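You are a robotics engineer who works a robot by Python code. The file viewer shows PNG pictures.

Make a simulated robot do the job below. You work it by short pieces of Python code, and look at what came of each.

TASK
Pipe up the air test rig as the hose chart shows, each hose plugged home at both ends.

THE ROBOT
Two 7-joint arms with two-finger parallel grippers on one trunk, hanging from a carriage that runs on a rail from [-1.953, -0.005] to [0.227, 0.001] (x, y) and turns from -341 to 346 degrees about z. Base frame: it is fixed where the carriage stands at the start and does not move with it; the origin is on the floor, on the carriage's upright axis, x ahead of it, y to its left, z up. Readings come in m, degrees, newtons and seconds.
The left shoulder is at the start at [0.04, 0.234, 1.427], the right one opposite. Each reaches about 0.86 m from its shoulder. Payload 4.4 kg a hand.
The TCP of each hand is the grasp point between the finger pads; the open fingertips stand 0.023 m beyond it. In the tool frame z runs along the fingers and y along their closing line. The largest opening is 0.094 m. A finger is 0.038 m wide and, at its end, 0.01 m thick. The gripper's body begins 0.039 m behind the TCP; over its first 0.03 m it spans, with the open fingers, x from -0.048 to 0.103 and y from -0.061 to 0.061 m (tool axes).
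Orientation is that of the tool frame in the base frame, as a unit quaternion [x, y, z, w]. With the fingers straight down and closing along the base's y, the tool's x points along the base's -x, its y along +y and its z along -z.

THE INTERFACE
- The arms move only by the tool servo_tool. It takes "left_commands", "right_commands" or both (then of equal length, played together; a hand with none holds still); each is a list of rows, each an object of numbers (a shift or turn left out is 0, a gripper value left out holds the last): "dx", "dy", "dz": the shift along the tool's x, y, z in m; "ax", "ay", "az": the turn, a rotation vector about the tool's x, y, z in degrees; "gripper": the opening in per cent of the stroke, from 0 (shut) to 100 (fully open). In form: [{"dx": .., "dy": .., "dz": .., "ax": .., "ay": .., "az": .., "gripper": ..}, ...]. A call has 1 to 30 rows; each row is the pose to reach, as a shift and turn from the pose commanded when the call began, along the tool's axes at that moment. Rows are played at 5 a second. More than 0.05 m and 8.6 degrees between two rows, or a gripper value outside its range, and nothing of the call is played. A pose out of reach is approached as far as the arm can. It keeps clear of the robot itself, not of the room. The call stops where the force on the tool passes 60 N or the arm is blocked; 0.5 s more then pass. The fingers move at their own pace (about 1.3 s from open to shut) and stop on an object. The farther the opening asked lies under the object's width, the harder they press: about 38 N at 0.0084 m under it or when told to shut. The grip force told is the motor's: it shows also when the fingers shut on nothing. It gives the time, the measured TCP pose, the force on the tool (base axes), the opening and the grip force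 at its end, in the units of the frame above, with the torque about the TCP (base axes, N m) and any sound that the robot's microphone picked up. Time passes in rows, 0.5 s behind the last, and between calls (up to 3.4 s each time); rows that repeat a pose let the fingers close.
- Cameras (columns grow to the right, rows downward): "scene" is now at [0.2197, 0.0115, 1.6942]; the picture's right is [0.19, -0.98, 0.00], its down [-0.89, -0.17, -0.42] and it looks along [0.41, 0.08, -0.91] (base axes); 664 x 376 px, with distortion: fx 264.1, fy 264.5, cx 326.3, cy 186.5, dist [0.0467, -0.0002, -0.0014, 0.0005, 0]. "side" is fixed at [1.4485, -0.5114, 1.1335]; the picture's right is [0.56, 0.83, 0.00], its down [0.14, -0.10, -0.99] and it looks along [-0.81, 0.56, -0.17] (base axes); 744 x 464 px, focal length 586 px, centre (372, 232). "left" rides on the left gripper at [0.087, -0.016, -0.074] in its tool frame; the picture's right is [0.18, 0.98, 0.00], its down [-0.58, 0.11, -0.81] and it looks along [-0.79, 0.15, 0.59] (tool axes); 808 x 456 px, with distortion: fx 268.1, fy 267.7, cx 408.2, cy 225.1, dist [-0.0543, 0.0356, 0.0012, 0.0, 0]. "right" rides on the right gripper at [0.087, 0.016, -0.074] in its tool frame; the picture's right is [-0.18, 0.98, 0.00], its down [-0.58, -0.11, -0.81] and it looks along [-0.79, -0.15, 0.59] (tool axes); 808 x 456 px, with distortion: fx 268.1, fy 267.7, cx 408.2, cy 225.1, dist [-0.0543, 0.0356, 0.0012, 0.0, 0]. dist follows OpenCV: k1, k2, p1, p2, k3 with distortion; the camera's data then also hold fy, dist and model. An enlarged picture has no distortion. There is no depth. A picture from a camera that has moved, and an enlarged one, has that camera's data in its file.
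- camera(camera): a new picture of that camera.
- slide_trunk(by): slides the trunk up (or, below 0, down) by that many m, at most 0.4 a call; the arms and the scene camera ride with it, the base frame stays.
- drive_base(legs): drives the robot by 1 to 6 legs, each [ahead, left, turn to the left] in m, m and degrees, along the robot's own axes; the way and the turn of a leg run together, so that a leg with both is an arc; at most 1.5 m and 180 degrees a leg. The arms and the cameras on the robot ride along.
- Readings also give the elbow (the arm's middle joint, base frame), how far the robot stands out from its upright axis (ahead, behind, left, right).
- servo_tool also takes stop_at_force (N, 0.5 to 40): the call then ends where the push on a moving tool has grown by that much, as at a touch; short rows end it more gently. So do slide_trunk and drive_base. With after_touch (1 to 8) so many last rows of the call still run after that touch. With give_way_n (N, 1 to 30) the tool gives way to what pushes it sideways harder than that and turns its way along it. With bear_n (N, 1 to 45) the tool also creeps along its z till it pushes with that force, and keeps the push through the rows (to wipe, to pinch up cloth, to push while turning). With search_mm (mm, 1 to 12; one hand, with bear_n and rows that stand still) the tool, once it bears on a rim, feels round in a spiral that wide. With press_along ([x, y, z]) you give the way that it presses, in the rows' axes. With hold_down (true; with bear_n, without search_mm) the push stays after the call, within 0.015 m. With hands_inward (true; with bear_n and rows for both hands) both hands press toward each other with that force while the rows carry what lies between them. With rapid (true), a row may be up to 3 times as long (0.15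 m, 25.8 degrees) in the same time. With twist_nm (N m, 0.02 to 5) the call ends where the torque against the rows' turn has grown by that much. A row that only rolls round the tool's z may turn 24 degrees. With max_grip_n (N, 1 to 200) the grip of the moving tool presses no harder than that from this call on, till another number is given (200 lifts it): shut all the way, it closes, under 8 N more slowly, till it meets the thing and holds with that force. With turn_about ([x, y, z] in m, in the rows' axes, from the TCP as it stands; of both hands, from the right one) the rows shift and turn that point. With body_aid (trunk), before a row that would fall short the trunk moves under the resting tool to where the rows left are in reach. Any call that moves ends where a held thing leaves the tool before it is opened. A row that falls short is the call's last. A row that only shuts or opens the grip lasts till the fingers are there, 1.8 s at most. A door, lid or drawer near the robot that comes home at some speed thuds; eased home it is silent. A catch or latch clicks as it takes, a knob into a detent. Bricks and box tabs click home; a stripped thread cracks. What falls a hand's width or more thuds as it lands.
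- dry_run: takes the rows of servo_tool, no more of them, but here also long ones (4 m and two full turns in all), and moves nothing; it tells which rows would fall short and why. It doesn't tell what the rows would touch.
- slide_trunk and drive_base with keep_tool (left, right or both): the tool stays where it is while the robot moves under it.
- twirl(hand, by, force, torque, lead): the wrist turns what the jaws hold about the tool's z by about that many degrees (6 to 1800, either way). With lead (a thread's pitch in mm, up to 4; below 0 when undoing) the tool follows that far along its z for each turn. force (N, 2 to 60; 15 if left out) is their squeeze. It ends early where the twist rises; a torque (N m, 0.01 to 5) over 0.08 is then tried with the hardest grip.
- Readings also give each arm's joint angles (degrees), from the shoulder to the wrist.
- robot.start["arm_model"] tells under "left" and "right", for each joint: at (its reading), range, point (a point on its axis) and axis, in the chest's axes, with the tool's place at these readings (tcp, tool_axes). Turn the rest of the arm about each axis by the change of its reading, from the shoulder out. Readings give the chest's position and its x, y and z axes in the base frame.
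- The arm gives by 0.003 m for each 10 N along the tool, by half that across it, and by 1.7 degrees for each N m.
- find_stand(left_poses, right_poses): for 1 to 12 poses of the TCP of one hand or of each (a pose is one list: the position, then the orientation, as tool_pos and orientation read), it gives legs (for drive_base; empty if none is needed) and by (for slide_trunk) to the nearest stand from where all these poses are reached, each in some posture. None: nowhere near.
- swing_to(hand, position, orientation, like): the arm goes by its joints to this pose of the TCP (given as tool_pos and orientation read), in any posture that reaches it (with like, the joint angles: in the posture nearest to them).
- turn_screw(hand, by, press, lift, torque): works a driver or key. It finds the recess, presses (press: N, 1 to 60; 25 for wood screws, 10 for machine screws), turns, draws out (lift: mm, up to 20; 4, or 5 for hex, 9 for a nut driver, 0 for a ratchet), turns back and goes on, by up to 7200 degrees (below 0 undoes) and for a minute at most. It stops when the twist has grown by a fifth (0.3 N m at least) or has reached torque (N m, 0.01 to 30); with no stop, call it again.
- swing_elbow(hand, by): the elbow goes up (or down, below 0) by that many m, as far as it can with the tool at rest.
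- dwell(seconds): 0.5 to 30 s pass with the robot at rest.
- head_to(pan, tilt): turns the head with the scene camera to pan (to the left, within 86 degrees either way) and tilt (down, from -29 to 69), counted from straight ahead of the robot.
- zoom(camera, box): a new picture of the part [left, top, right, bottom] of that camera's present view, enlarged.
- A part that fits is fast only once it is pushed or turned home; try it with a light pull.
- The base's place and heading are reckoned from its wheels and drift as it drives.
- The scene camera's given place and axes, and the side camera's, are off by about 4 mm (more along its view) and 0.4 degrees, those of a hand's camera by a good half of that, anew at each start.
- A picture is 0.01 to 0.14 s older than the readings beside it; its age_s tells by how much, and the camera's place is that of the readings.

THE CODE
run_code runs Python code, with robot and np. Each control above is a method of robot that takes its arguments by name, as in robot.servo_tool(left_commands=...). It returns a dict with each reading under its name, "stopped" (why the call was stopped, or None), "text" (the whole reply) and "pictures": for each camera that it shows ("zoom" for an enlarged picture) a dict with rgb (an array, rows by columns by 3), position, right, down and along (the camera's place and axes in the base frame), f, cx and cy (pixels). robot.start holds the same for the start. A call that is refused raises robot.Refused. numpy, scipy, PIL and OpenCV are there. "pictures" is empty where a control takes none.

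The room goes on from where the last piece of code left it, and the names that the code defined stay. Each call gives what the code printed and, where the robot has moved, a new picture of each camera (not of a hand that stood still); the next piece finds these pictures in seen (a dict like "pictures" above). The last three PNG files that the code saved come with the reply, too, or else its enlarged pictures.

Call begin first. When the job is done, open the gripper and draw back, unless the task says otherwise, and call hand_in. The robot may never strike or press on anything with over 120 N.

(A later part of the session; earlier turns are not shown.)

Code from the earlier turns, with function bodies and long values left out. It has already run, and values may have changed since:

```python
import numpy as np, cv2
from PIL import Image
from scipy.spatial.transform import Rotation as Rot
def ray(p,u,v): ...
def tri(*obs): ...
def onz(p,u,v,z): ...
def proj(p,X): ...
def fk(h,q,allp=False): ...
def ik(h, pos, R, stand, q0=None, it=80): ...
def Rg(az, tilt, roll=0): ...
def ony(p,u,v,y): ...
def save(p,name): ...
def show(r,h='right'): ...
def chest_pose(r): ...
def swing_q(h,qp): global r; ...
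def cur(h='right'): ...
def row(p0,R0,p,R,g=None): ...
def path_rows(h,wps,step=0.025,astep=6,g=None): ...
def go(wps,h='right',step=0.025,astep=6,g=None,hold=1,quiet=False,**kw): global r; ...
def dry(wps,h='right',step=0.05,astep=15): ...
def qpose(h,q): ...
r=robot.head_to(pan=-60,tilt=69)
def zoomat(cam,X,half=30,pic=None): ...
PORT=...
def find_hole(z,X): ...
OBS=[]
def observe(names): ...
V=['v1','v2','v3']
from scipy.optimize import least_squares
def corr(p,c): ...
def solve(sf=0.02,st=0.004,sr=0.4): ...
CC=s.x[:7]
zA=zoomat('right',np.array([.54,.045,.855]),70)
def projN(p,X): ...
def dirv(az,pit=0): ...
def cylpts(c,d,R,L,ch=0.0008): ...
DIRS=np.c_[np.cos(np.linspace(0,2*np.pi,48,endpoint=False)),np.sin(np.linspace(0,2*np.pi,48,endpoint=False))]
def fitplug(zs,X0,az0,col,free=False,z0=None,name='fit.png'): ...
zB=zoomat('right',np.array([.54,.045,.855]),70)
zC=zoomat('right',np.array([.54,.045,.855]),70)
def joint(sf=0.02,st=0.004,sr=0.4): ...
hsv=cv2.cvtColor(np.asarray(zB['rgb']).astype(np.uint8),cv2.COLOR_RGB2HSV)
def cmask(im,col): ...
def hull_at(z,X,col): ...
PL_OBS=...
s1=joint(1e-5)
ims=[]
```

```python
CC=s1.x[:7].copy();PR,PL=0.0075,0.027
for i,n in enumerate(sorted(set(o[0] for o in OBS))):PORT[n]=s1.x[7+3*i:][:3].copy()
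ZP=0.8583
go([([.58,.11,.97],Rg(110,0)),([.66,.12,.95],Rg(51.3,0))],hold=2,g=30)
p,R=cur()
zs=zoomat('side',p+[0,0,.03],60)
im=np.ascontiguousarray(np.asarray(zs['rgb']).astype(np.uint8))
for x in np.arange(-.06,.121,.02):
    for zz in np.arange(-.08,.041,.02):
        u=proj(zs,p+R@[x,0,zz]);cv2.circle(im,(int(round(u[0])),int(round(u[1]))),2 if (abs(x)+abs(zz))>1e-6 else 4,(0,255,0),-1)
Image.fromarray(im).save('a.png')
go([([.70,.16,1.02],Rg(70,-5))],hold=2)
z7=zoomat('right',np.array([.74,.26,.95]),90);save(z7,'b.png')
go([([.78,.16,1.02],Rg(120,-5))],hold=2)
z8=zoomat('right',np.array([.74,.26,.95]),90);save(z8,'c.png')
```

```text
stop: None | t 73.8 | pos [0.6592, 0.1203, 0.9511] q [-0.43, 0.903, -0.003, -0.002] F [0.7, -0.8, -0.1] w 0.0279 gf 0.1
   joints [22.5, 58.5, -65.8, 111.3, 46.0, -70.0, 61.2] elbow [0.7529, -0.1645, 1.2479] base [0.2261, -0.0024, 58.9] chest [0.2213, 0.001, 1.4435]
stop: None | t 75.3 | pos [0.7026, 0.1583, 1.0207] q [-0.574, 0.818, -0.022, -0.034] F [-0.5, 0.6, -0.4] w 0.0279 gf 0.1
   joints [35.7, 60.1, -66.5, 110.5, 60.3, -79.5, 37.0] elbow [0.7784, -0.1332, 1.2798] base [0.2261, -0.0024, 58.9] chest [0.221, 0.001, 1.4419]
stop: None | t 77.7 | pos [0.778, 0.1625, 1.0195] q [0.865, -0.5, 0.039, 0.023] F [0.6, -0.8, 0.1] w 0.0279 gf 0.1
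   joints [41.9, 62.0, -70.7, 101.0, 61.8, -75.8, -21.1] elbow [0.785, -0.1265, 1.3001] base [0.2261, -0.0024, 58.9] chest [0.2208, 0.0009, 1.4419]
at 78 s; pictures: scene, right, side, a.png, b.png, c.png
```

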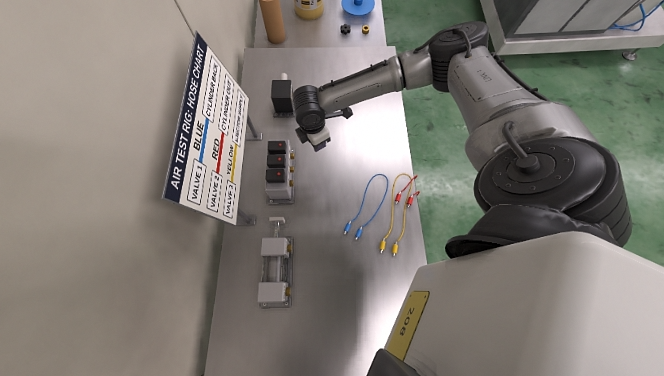

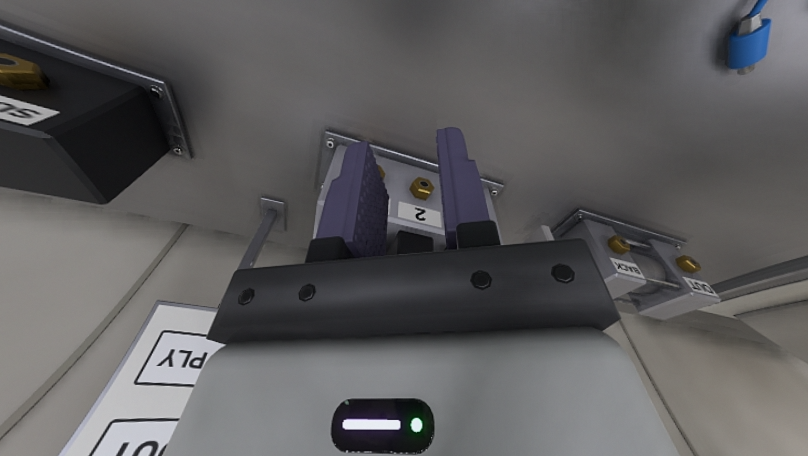

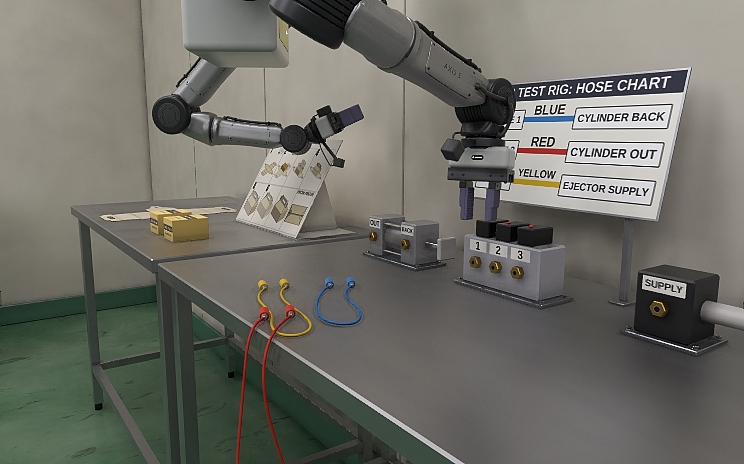

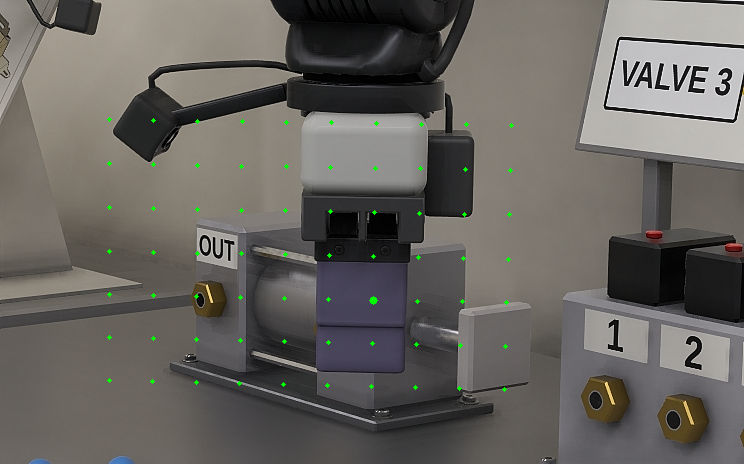

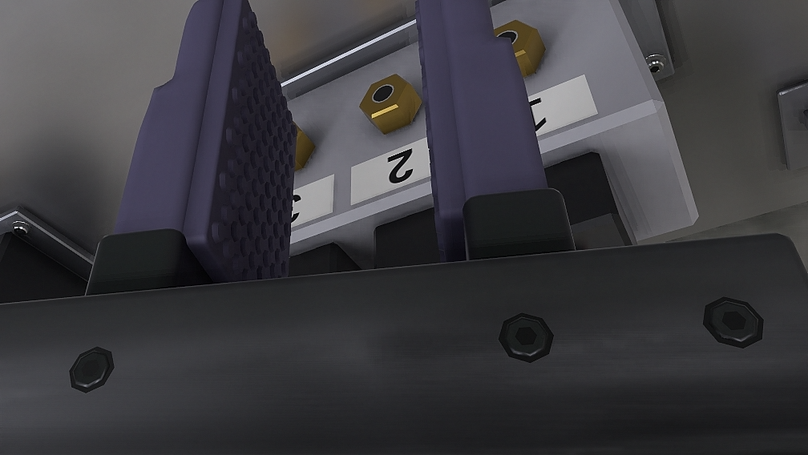

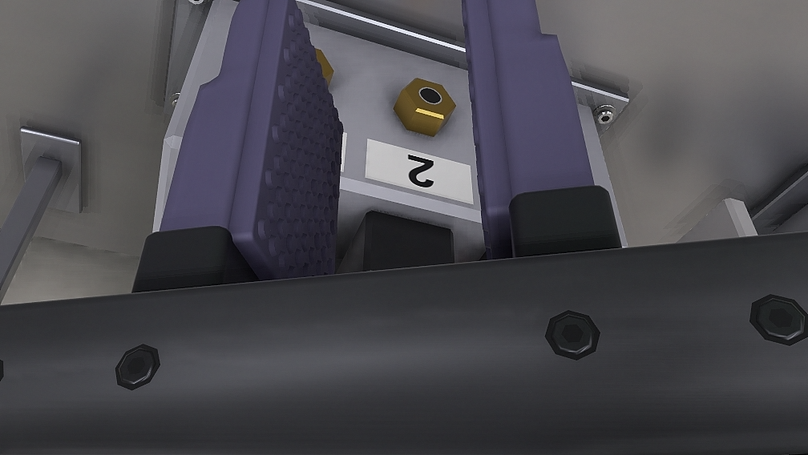

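```python
print('sol corner',tri((corr(z7,CC),376,229),(corr(z8,CC),368,212)))
print('label corner',tri((corr(z7,CC),351,165),(corr(z8,CC),367,139)))
print('label corner top',tri((corr(z7,CC),351,205),(corr(z8,CC),365,176)))
go([([.66,.13,.97],Rg(130,0)),([.60,.13,.90],Rg(153,0)),([.60,.13,.884],None)],hold=2,g=30)
go([([.60,.13,.866],None)],step=0.001,hold=0,stop_at_force=3)
print(r['text'][:200])
ptouch=cur()[0].copy()
go([(ptouch+[0,0,.03],None)],hold=1)
```

```text
sol corner (array([0.7539, 0.2629, 0.9477]), [0.0003, 0.0003])
label corner (array([0.7588, 0.2522, 0.921 ]), [0.0008, 0.0008])
label corner top (array([0.7588, 0.2522, 0.9412]), [0.0, 0.0])
stop: None | t 80.4 | pos [0.6008, 0.1282, 0.8849] q [0.972, -0.234, 0.0, 0.0] F [-0.2, -0.2, 0.7] w 0.0279 gf 0.1
   joints [29.7, 50.3, -84.5, 104.6, 38.7, -62.9, -28.7] elbow [0.7412, -0.1129, 1.2173] base [0.2261, -0.0024, 58.9] chest [0.221, 0.0016, 1.4443]
stop: stopped in row 14 (right hand): the force on the tool changed by as much as was asked; the commanded pose now lies on the row's line, as far along as the tool got | t 83.7 | pos [0.601, 0.1304, 0.8724] q [0.972, -0.234, 0.0, 0.0] F [-0.5, -0.1, 0.9] w 0.0279 gf 0.2
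   joints [29.2, 49.1, -84.6, 102.3, 38.4, -61.7, -29.2] elbow [0.7316, -0.1085, 1.2102] base [0.2261, -0.0024, 58.9] chest [0.2209, 0.0016, 1.4442]
time_s: 83.7
left_tool_pos: [0.1446, 0.3302, 1.1796]
left_orientation: [-0.231, 0.495, 0.398, 0.737]
left_wrist_force: [-0.4, 0.6, 0.1]
left_moment: [0.01, -0.04, -0.01]
left_gripper_width: 0.0941
lef
stop: None | t 84.7 | pos [0.601, 0.1301, 0.9026] q [0.972, -0.234, 0.0, -0.001] F [0.0, 0.8, 0.3] w 0.0279 gf 0.0
   joints [30.4, 51.7, -83.7, 107.9, 39.4, -65.0, -28.2] elbow [0.746, -0.1174, 1.2228] base [0.2261, -0.0024, 58.9] chest [0.2209, 0.0017, 1.4443]
at 85 s; pictures: scene, right, side
```

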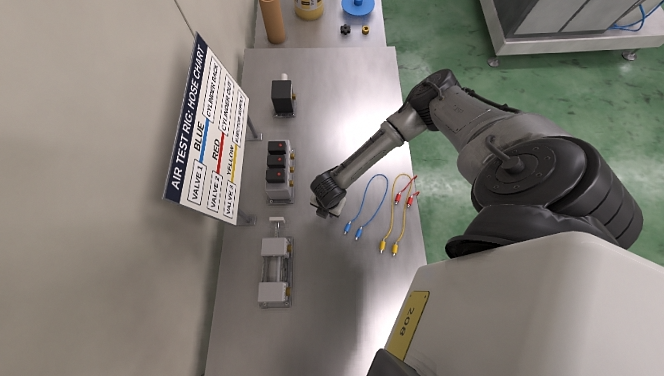

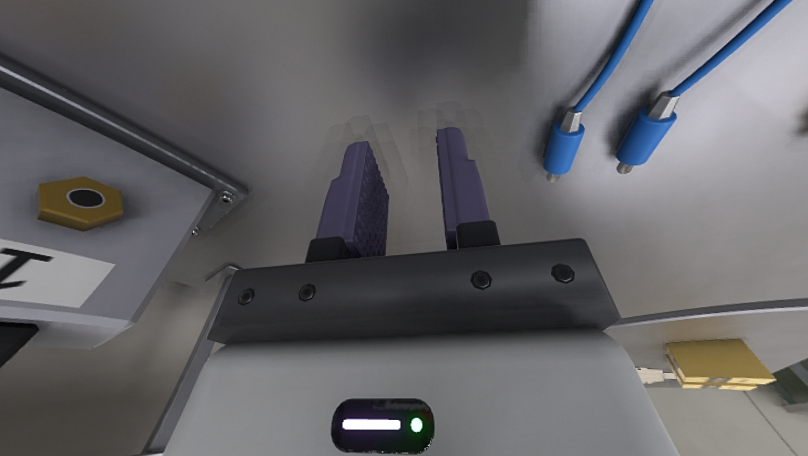

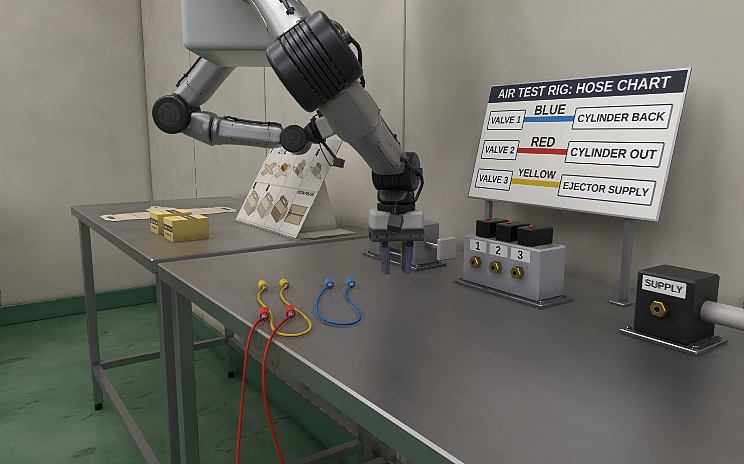

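```python
ZT=0.8494;ZP=0.858;TILT=4
def settle(p,R,tol=0.0003,n=4,g=None,quiet=False,**kw):
    global r
    p=np.array(p,float)
    r=robot.dwell(seconds=0.5)
    for i in range(n):
        p0,R0=cur();e=np.linalg.norm(p-p0);a=np.degrees(Rot.from_matrix(R0.T@R).magnitude())
        if e<tol and a<0.3:break
        r=robot.servo_tool(right_commands=[row(p0,R0,p,R,g)]*3,**kw)
        if r['stopped']:print(r['stopped']);break
    p0,R0=cur()
    if not quiet:print('settled',i,(p0-p)*1000,round(np.degrees(Rot.from_matrix(R0.T@R).magnitude()),2),'F',r['right_wrist_force'])
def grasp_pose(c,az,tilt=TILT,back=0.0045,clear=0.001):
    t=np.radians(tilt);s=PL/2-back-(0.019*np.cos(t)+0.023*np.sin(t))
    p=np.array([c[0],c[1],0])+dirv(az)*s;p[2]=ZT+clear+0.023*np.cos(t)+0.019*np.sin(t)
    return p,Rg(az,tilt)
cA=np.array([.5461,.0648,ZP]);azA=153
gp,gR=grasp_pose(cA,azA)
go([([.60,.13,.915],None),(gp+[0,0,.04],gR),(gp+[0,0,.022],gR)],g=30,step=0.02)
settle(gp+[0,0,.022],gR)
z=zoomat('right',cA+[0,0,.005],55)
x=fitplug([z],cA,azA,'blue',z0=ZP,name='a.png')
```

```text
stop: None | t 86.6 | pos [0.5566, 0.06, 0.8968] q [0.972, -0.231, -0.034, -0.006] F [0.3, 0.2, 0.2] w 0.0279 gf 0.1
   joints [22.1, 56.5, -85.4, 115.4, 31.2, -59.8, -22.6] elbow [0.7392, -0.1637, 1.2313] base [0.2261, -0.0024, 58.9] chest [0.2209, 0.0016, 1.4443]
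settled 3 [-0.1984 -0.9527  1.0307] 0.27 F [0.3, -0.1, -0.1]
blue [  0.5447   0.0657   0.858  153.2349   0.1518] rms mm 0.29
at 90 s; pictures: scene, right, side, a.png
```

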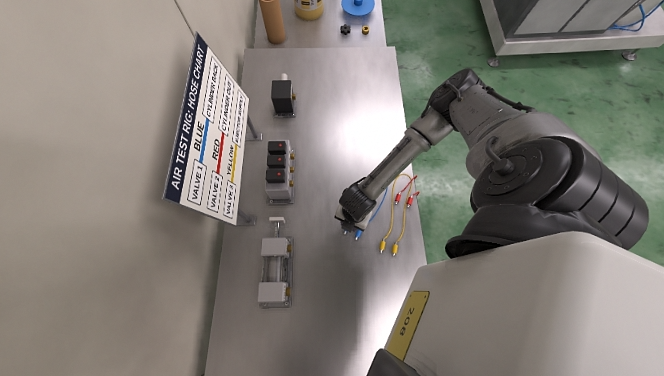

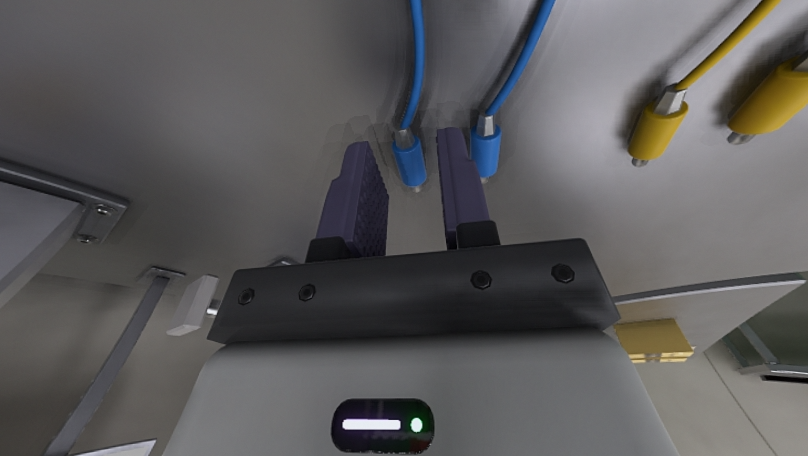

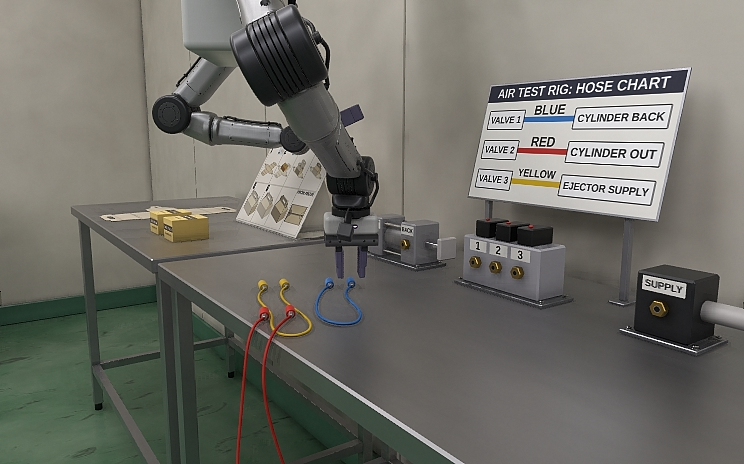

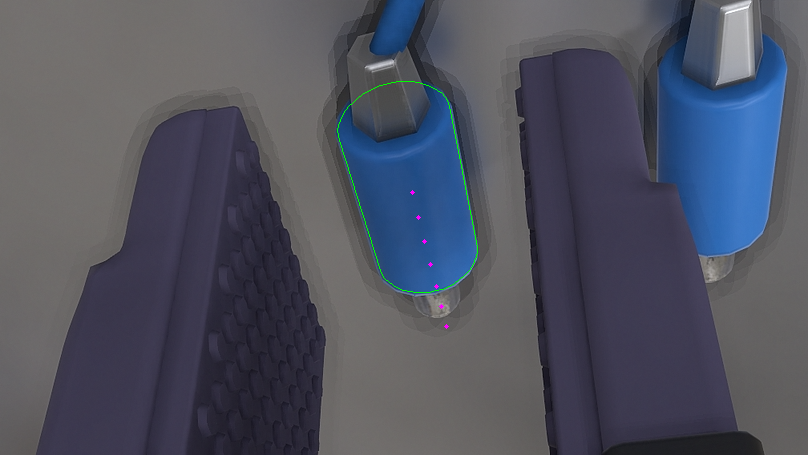

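```python
def settle(p,R,tol=0.0004,n=4,g=None,quiet=False,gain=0.6,**kw):
    global r
    p=np.array(p,float)
    r=robot.dwell(seconds=0.5);log=[]
    for i in range(n):
        p0,R0=cur();e=np.linalg.norm(p-p0);rv=Rot.from_matrix(R0.T@R).as_rotvec();a=np.degrees(np.linalg.norm(rv));log.append(((p0-p)*1000).round(1).tolist())
        if e<tol and a<0.4:break
        r=robot.servo_tool(right_commands=[row(p0,R0,p0+gain*(p-p0),R0@Rot.from_rotvec(gain*rv).as_matrix(),g)]*2,**kw)
        if r['stopped']:print(r['stopped']);break
    p0,R0=cur()
    if not quiet:print('settled',log,(p0-p)*1000,round(np.degrees(Rot.from_matrix(R0.T@R).magnitude()),2),'F',r['right_wrist_force'])
def grip(g,n=3,**kw):
    global r
    r=robot.servo_tool(right_commands=[{'gripper':g}]*n,**kw);show(r)
cA=np.array([.5452,.0653,ZP]);gp,gR=grasp_pose(cA,153.2)
go([(gp+[0,0,.002],gR)],step=0.003,stop_at_force=4)
settle(gp,gR)
z=zoomat('right',cA+[0,0,.003],45)
x=fitplug([z],cA,azA,'blue',z0=ZP,name='a.png')
grip(0,4)
GP=cur();print(GP[0]-gp)
zg=zoomat('right',cA+[0,0,.003],45);save(zg,'b.png')
zs=zoomat('side',cA,40);save(zs,'c.png')
```

```text
stop: None | t 92.0 | pos [0.5572, 0.0604, 0.8758] q [0.972, -0.233, -0.034, -0.01] F [0.6, 0.4, -0.1] w 0.0279 gf 0.0
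   joints [20.9, 54.6, -85.4, 111.3, 30.1, -57.2, -22.7] elbow [0.7326, -0.1618, 1.2175] base [0.2261, -0.0024, 58.9] chest [0.2208, 0.0017, 1.4443]
settled [[1.9, 0.4, 1.2], [-0.1, 0.7, -0.5], [-0.0, -0.8, 0.4], [-0.0, -0.6, 0.3]] [-1.0166  0.2113  0.4307] 0.31 F [0.4, 0.1, -0.4]
blue [  0.5442   0.0658   0.858  153.3398  -0.1575] rms mm 0.48
stop: None | t 96.0 | pos [0.5546, 0.0603, 0.8751] q [0.972, -0.23, -0.035, -0.01] F [0.0, -0.3, 0.6] w 0.0133 gf 37.6
   joints [21.0, 54.4, -85.5, 111.1, 30.0, -57.2, -23.1] elbow [0.7319, -0.1578, 1.2167] base [0.2261, -0.0024, 58.9] chest [0.2209, 0.0016, 1.4443]
[-0.0009  0.0002  0.0004]
at 96 s; pictures: scene, right, side, a.png, b.png, c.png
```

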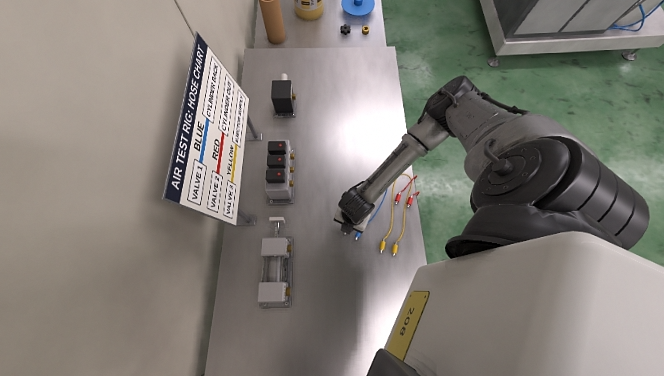

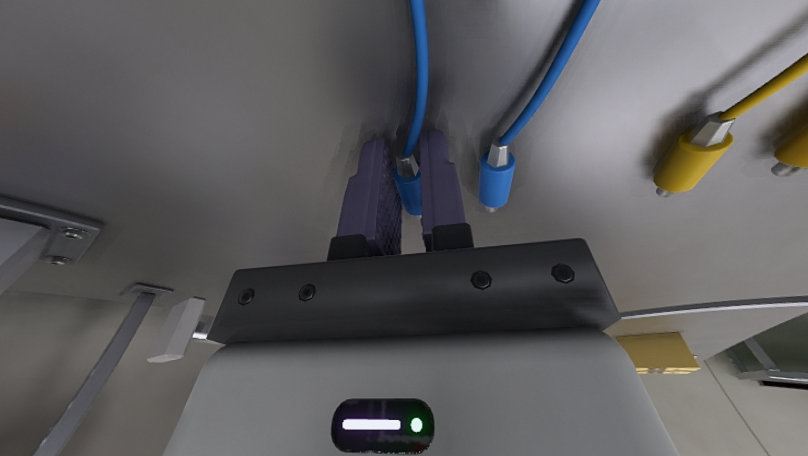

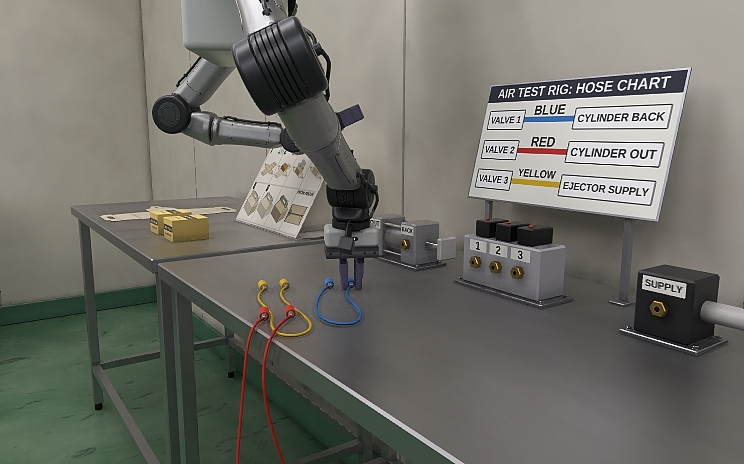

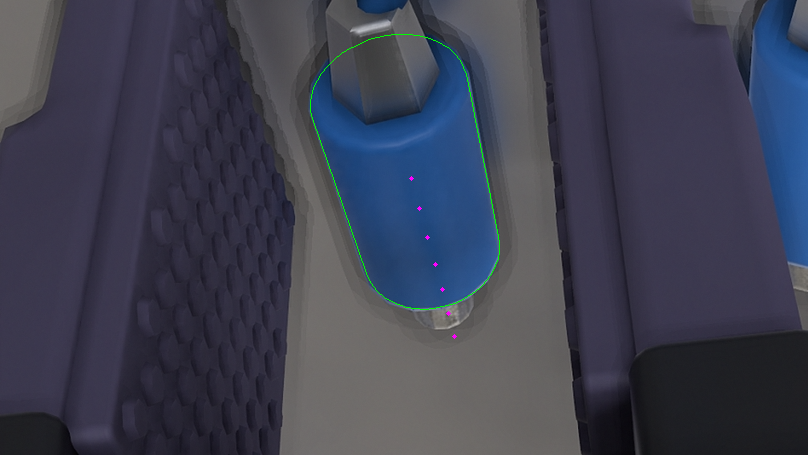

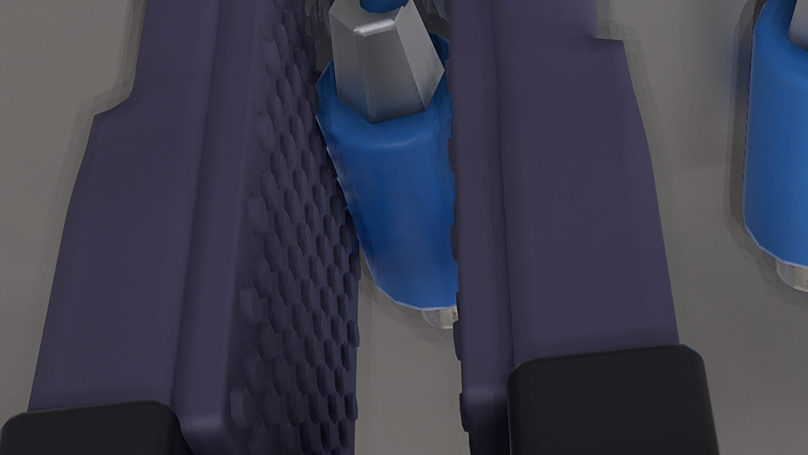

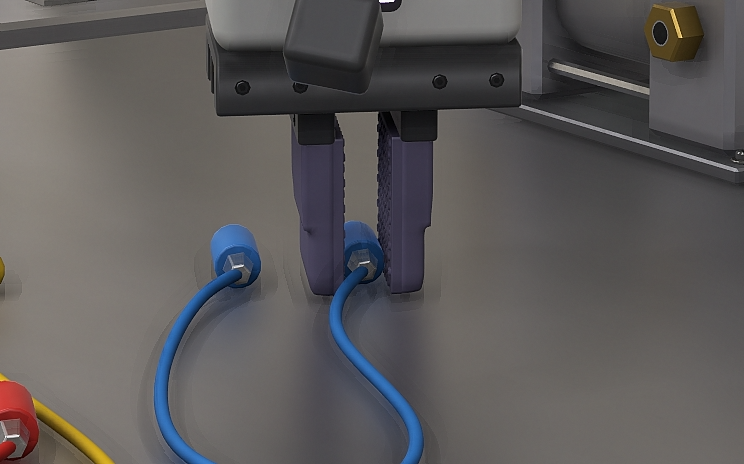

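```python
def set_inhand(c,gp_,gR_,tilt=TILT):
    global CT,DT
    CT=gR_.T@(c-gp_);CT[1]=0;DT=Rg(90,tilt).T@np.array([0,1.,0]);print('in hand',CT,DT)
set_inhand(np.array([.5447,.0656,.8577]),GP[0],GP[1])
def port_pose(n,gap,R=None,off=(0,0,0)):
    R=Rg(90,TILT) if R is None else R
    tip=PORT[n]+np.array([0,-gap,0])+np.array(off)
    return tip-R@(CT+DT*0.025),R
def tipnow():
    p,R=cur();return p+R@(CT+DT*0.025)
for n in PORT:
    if n!='sup':PORT[n][2]=min(PORT[n][2],0.9015)
p,R=cur()
pp,RR=port_pose('v1',0.025)
go([(p+[0,0,.045],R)],step=0.01)
go([(np.array([.62,.12,.925]),Rg(120,TILT)),(pp+[0,-.01,0],RR),(pp,RR)],step=0.012,astep=4,hold=2)
print(tipnow()-PORT['v1'])
def look_ins(n,half=38,sh=32):
    z=zoomat('right',(PORT[n]+tipnow())/2,half);q=corr(z,CC)
    im=np.ascontiguousarray(np.asarray(z['rgb']).astype(np.uint8));p,R=cur()
    cv2.polylines(im,[cv2.convexHull(projN(q,cylpts(p+R@CT,R@DT,PR,PL)).astype(np.float32)).round().astype(np.int32)],True,(0,255,0),1)
    for X,col in((tipnow(),(255,0,255)),(PORT[n],(0,255,255))):
        u=proj(q,X);cv2.circle(im,(int(round(u[0])),int(round(u[1]))),2,col,-1)
    Image.fromarray(im).save('a.png')
    zs=zoomat('side',PORT[n]+[0,-.015,-.006],sh);save(zs,'b.png');return z,zs
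z,zs=look_ins('v1',45,38)
```

```text
in hand [-0.0099  0.      0.0182] [-0.9976  0.      0.0698]
stop: None | t 97.4 | pos [0.5551, 0.0606, 0.92] q [0.972, -0.23, -0.035, -0.01] F [0.2, 0.3, -0.3] w 0.0133 gf 38.6
   joints [22.5, 58.1, -84.4, 119.4, 31.5, -62.0, -22.0] elbow [0.7438, -0.1695, 1.2395] base [0.2261, -0.0024, 58.9] chest [0.2209, 0.0016, 1.4443]
stop: None | t 101.6 | pos [0.6864, 0.1796, 0.9195] q [0.708, -0.706, -0.024, -0.024] F [0.0, -0.2, 0.4] w 0.0133 gf 37.4
   joints [26.9, 51.3, -66.4, 97.9, 47.4, -64.1, 15.7] elbow [0.7419, -0.1208, 1.2189] base [0.2261, -0.0024, 58.9] chest [0.2209, 0.0015, 1.4445]
[-0.0005 -0.0247  0.0007]
at 102 s; pictures: scene, right, side, a.png, b.png
```

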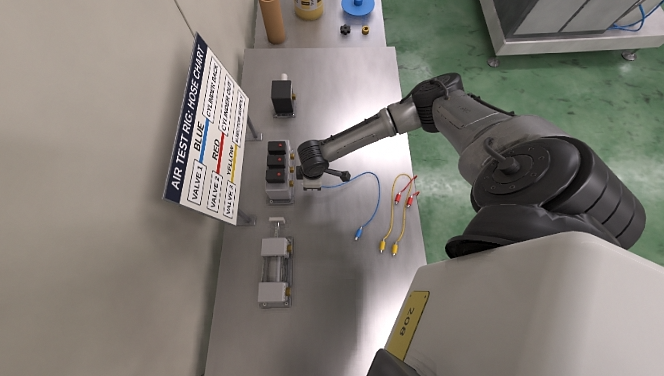

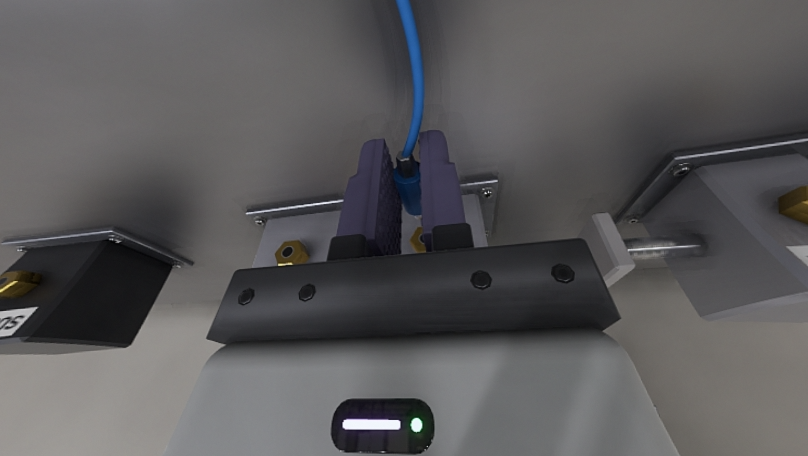

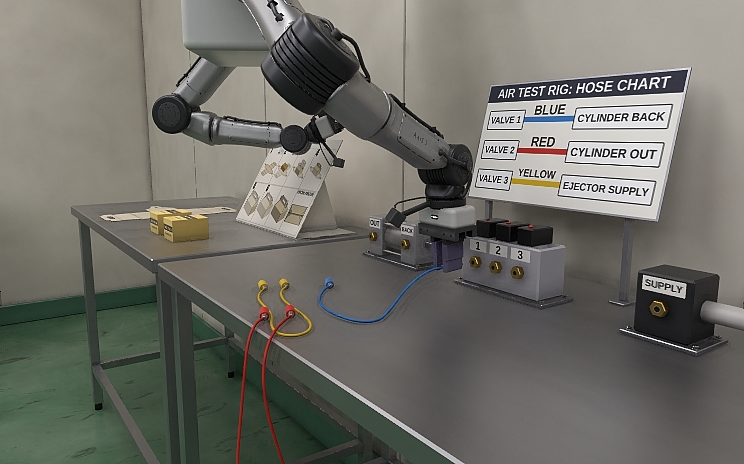

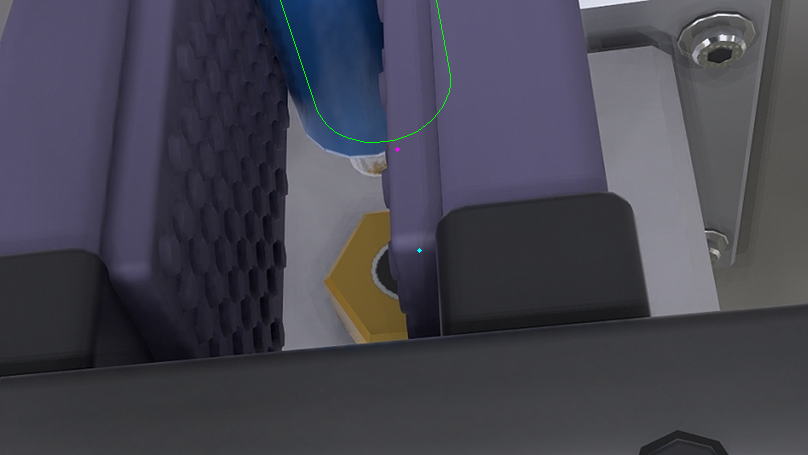

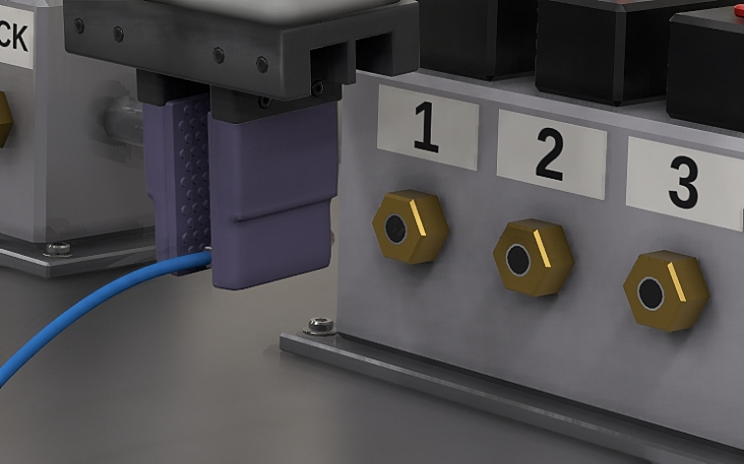

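```python
z_st=z
R45=Rg(50,TILT)
p45,_=port_pose('v1',0.03,R45,off=(0,0,0))
go([(p45,R45)],step=0.01,astep=4,hold=3)
print(tipnow()-PORT['v1'])
zs=zoomat('side',PORT['v1']+[0,-.01,0],38)
im=np.ascontiguousarray(np.asarray(zs['rgb']).astype(np.uint8));p,R=cur()
obs={}
for n in V:
    e=find_hole(zs,PORT[n]);print(n,e,proj(zs,PORT[n]));obs[n]=e
d=np.mean([np.array(obs[n][0])-proj(zs,PORT[n]) for n in V if obs[n]],0);print('offset px',d,'mm/px',np.linalg.norm(PORT['v1']-zs['position'])/zs['f']*1000)
cv2.polylines(im,[(cv2.convexHull(projN(zs,cylpts(p+R@CT,R@DT,PR,PL)).astype(np.float32))+d).round().astype(np.int32)],True,(0,255,0),1)
fing=np.array([p+R@[x,-0.0167,zz] for x,zz in [(-.019,.023),(.019,.023),(.019,-.02),(-.019,-.02)]])
cv2.polylines(im,[(projN(zs,fing)+d).round().astype(np.int32)],True,(255,255,0),1)
u=proj(zs,tipnow())+d;cv2.circle(im,(int(round(u[0])),int(round(u[1]))),1,(255,0,255),-1);print(u)
Image.fromarray(im).save('a.png')
u0,v0=int(u[0]),int(u[1])
Image.fromarray(im[v0-60:v0+60,max(0,u0-150):u0+50]).resize((1000,600),Image.LANCZOS).save('b.png')
```

```text
stop: None | t 104.4 | pos [0.6631, 0.1817, 0.9187] q [-0.42, 0.907, 0.015, 0.03] F [-0.5, -0.1, 0.1] w 0.0133 gf 38.0
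   joints [20.8, 47.6, -59.1, 100.5, 40.2, -71.1, 57.3] elbow [0.7186, -0.1266, 1.1964] base [0.2261, -0.0024, 58.9] chest [0.2203, 0.0017, 1.4433]
[-0.0004 -0.0312 -0.0001]
v1 ((382.9562072753906, 252.85076904296875), (24.253368377685547, 33.67269515991211), 168.25120544433594) [399.1633 230.6794]
v2 ((505.5836181640625, 283.9007873535156), (26.168825149536133, 34.90663528442383), 166.26406860351562) [523.665  262.2057]
v3 ((638.185302734375, 317.7038269042969), (27.895896911621094, 36.322235107421875), 164.32423400878906) [658.2198 296.3674]
offset px [-18.1077  21.7343] mm/px 0.30650195550006804
[303.8277 265.3432]
at 104 s; pictures: scene, right, side, a.png, b.png
```

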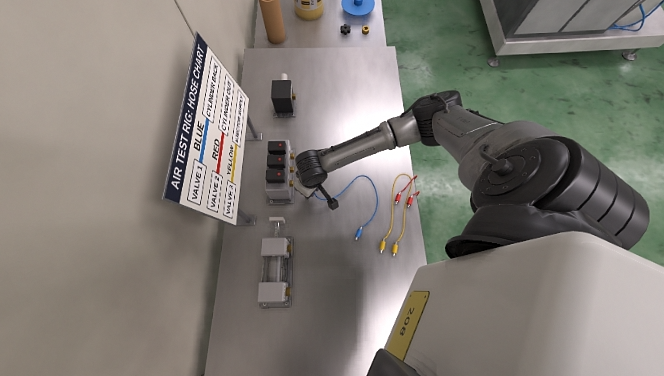

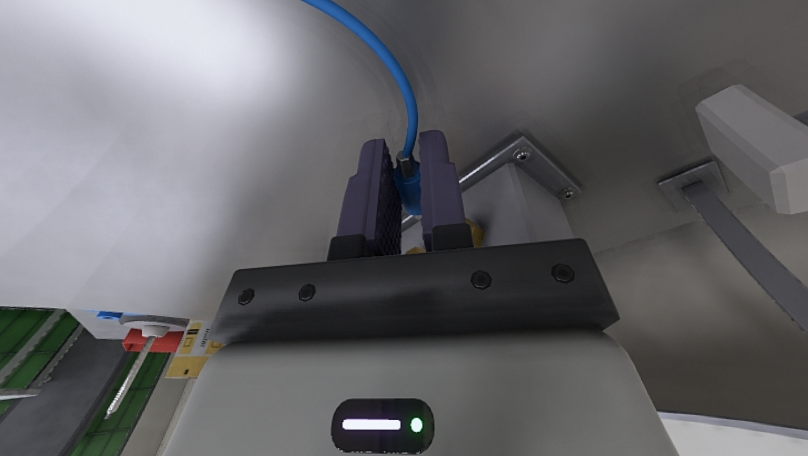

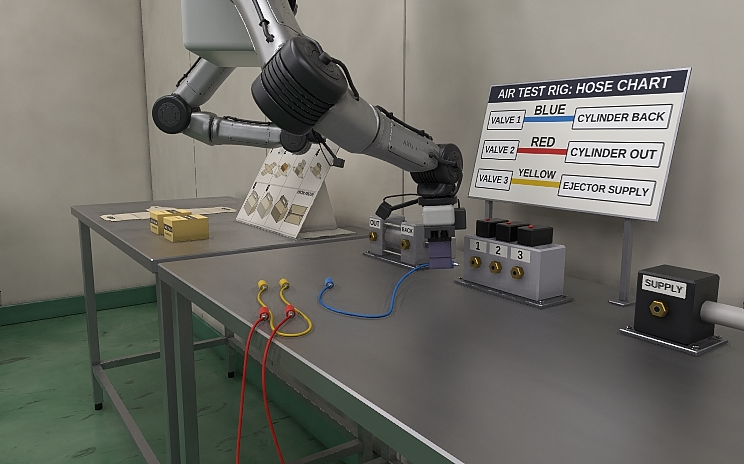

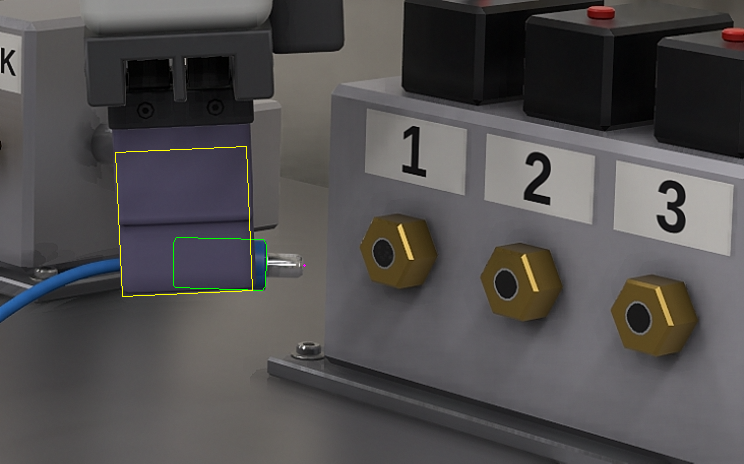

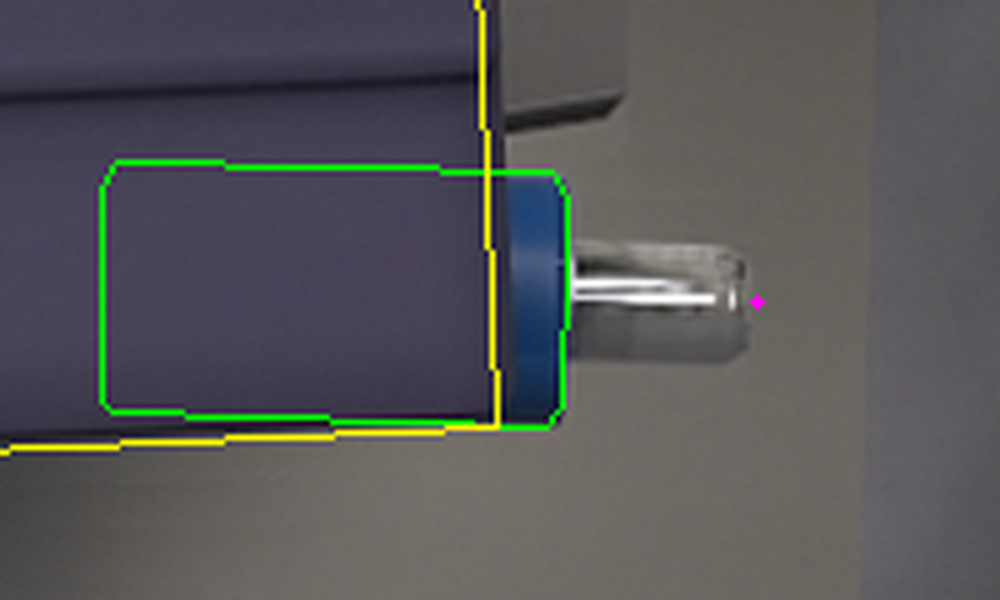

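```python
pp,RR=port_pose('v1',0.025)
go([(pp,RR)],step=0.01,astep=4,hold=1)
pp,RR=port_pose('v1',0.004)
go([(pp,RR)],step=0.004,hold=2,stop_at_force=4)
print(tipnow()-PORT['v1'])
r=robot.dwell(seconds=0.5);print(tipnow()-PORT['v1'])
z,zs=look_ins('v1',38,38)
```

```text
stop: None | t 107.0 | pos [0.6881, 0.1795, 0.9168] q [-0.706, 0.707, 0.024, 0.024] F [-0.9, -0.2, 0.2] w 0.0133 gf 37.6
   joints [26.9, 51.4, -66.4, 97.7, 47.4, -64.0, 15.7] elbow [0.7418, -0.1223, 1.2194] base [0.2261, -0.0024, 58.9] chest [0.2203, 0.0017, 1.4433]
stop: None | t 108.8 | pos [0.6864, 0.2015, 0.9196] q [-0.705, 0.708, 0.024, 0.025] F [-0.2, 1.0, -0.1] w 0.0133 gf 38.1
   joints [28.7, 49.0, -66.2, 95.8, 47.8, -65.7, 15.4] elbow [0.7375, -0.1052, 1.2145] base [0.2261, -0.0024, 58.9] chest [0.2203, 0.0017, 1.4433]
[-0.0002 -0.0028  0.0009]
[-0.0006 -0.0029  0.0007]
at 109 s; pictures: scene, right, side, a.png, b.png
```

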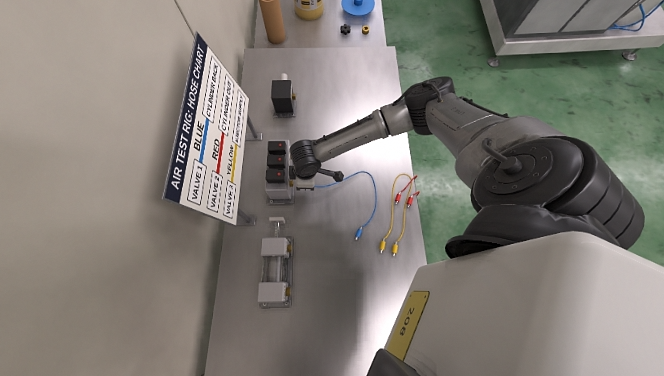

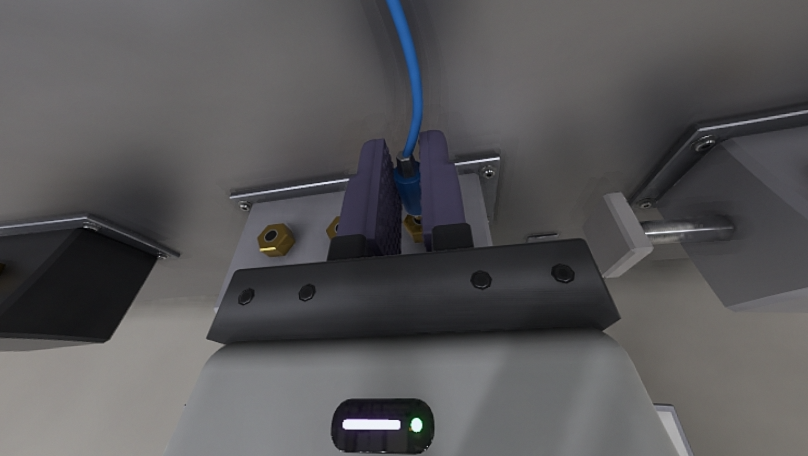

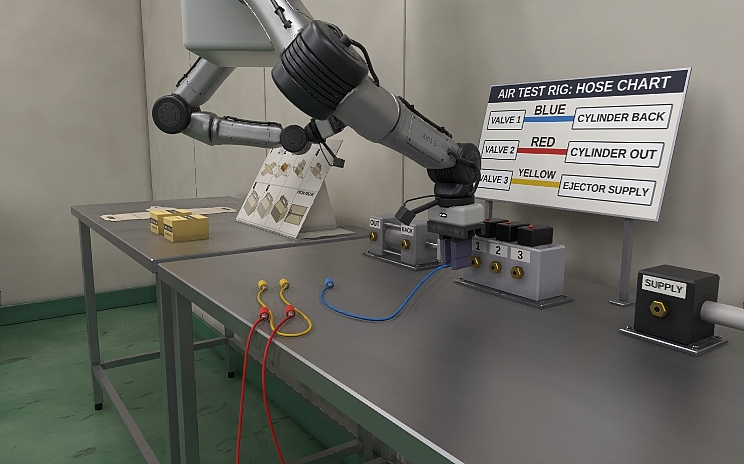

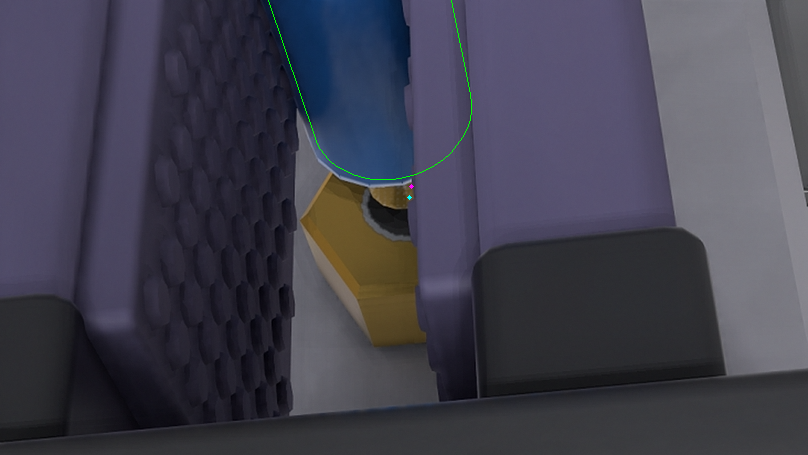

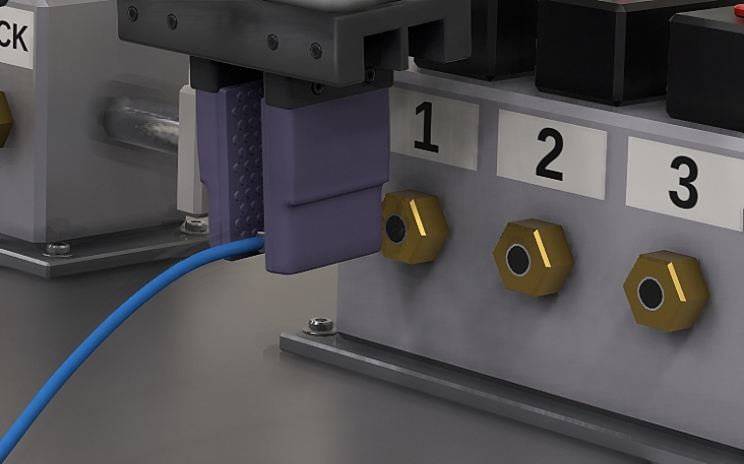

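```python
def rel(dw,step=0.001,hold=1,g=None,**kw):
    global r
    p0,R0=cur();dw=np.array(dw,float);n=max(1,int(np.ceil(np.linalg.norm(dw)/step)))
    rows=[row(p0,R0,p0+dw*(i+1)/n,R0,g) for i in range(n)];rows+=[rows[-1]]*hold
    r=robot.servo_tool(right_commands=rows,**kw)
    extra=[l for l in r['text'].split('\n') if not l.startswith(('left_','right_','time_s','trunk','robot x','stands','chest','head','at '))]
    print('stop',r['stopped'],'F',r['right_wrist_force'],'M',r['right_moment'],'w',r['right_gripper_width'],extra)
def rep(n):print(n,'tip-port mm',((tipnow()-PORT[n])*1000).round(1))
rel([0.0003,0.007,-0.0004],stop_at_force=6);rep('v1')
if not r['stopped']:
    rel([0,0.0085,0],stop_at_force=8,hold=2);rep('v1')
print(r['text'])
z,zs=look_ins('v1',38,38)
```

```text
stop None F [-0.3, -0.9, 0.4] M [-0.04, 0.0, 0.02] w 0.0133 ["right joints allow a turn about the tool's z of: [220.0, -220.0]"]
v1 tip-port mm [-0.4  2.6  0.7]
stop stopped in row 11 (right hand): the force on the tool changed by as much as was asked; the commanded pose now lies on the row's line, as far along as the tool got F [-0.4, -3.0, 0.0] M [-0.06, -0.01, 0.01] w 0.0133 ["right joints allow a turn about the tool's z of: [220.0, -220.0]", "stopped in row 11 (right hand): the force on the tool changed by as much as was asked; the commanded pose now lies on the row's line, as far along as the tool got"]
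v1 tip-port mm [ 0.4  6.8 -0.5]
time_s: 113.9
left_tool_pos: [0.1445, 0.3298, 1.1795]
left_orientation: [-0.231, 0.495, 0.398, 0.737]
left_wrist_force: [0.3, 0.0, -0.2]
left_mean force: [0.06, -0.53, -0.15]
left_moment: [-0.01, -0.04, -0.01]
left_gripper_width: 0.0941
left_grasp_force: 0.0
left_joint angles: [-49.8, 10.3, -3.3, 134.1, 11.9, 30.5, -11.8]
left_elbow: [-0.1538, -0.0309, 1.1819]
right_tool_pos: [0.6872, 0.2113, 0.9186]
right_orientation: [-0.707, 0.707, 0.021, 0.021]
right_wrist_force: [-0.4, -3.0, 0.0]
right_mean force: [-0.91, -7.98, 3.6]
right_moment: [-0.06, -0.01, 0.01]
right_gripper_width: 0.0133
right_grasp_force: 38.0
right_joint angles: [29.8, 47.2, -66.2, 93.8, 48.3, -66.7, 14.5]
right_elbow: [0.7373, -0.0901, 1.2135]
right joints allow a turn about the tool's z of: [220.0, -220.0]
trunk travel left (down, up): [-0.581, 0.189]
robot x, y, heading: [0.2261, -0.0024, 58.9]
stands out: [0.472, 0.295, 0.358, 0.571]
chest position: [0.2203, 0.0014, 1.4433]
chest axes: [[0.5194, 0.8545, -0.0003], [-0.8545, 0.5194, -0.0002], [0.0, 0.0004, 1.0]]
head pan, tilt: [-60.1, 68.8]
stopped in row 11 (right hand): the force on the tool changed by as much as was asked; the commanded pose now lies on the row's line, as far along as the tool got
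at 114 s; pictures: scene, right, side, a.png, b.png
```

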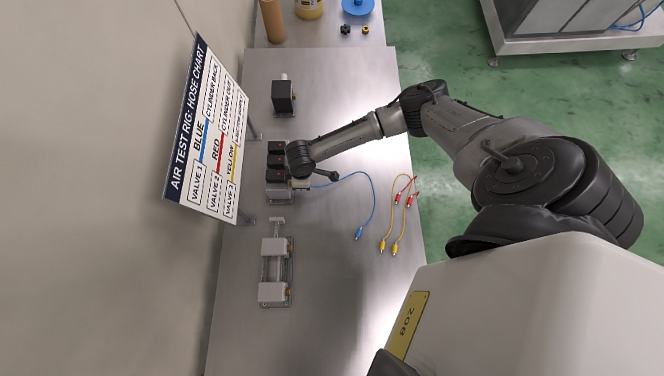

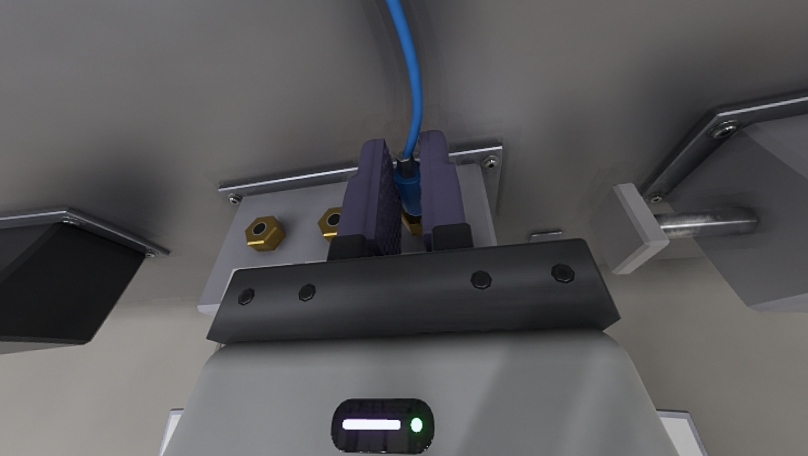

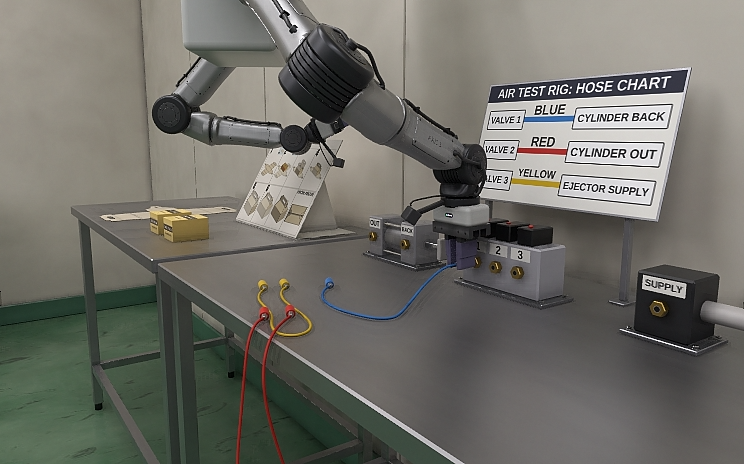

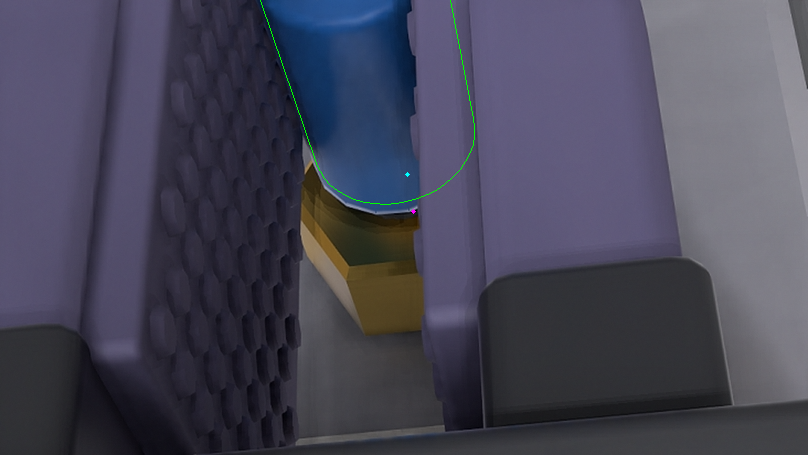

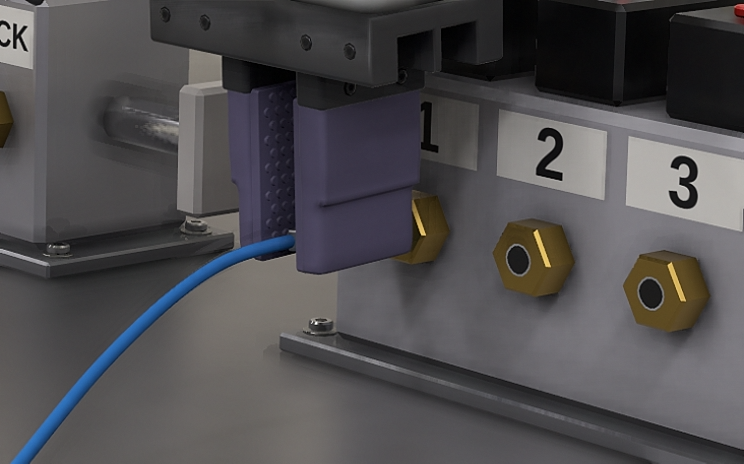

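```python
rel([0,0.0085,0.0003],step=0.0006,stop_at_force=22,hold=2);rep('v1');print(r.get('right_mean force'))
z,zs=look_ins('v1',38,38)
```

```text
stop None F [0.3, -13.1, 4.5] M [-0.07, -0.02, 0.06] w 0.0133 ["right joints allow a turn about the tool's z of: [220.0, -200.0]"]
v1 tip-port mm [ 0.1 11.5 -0.8]
[-1.19, -13.93, 4.06]
at 118 s; pictures: scene, right, side, a.png, b.png
```

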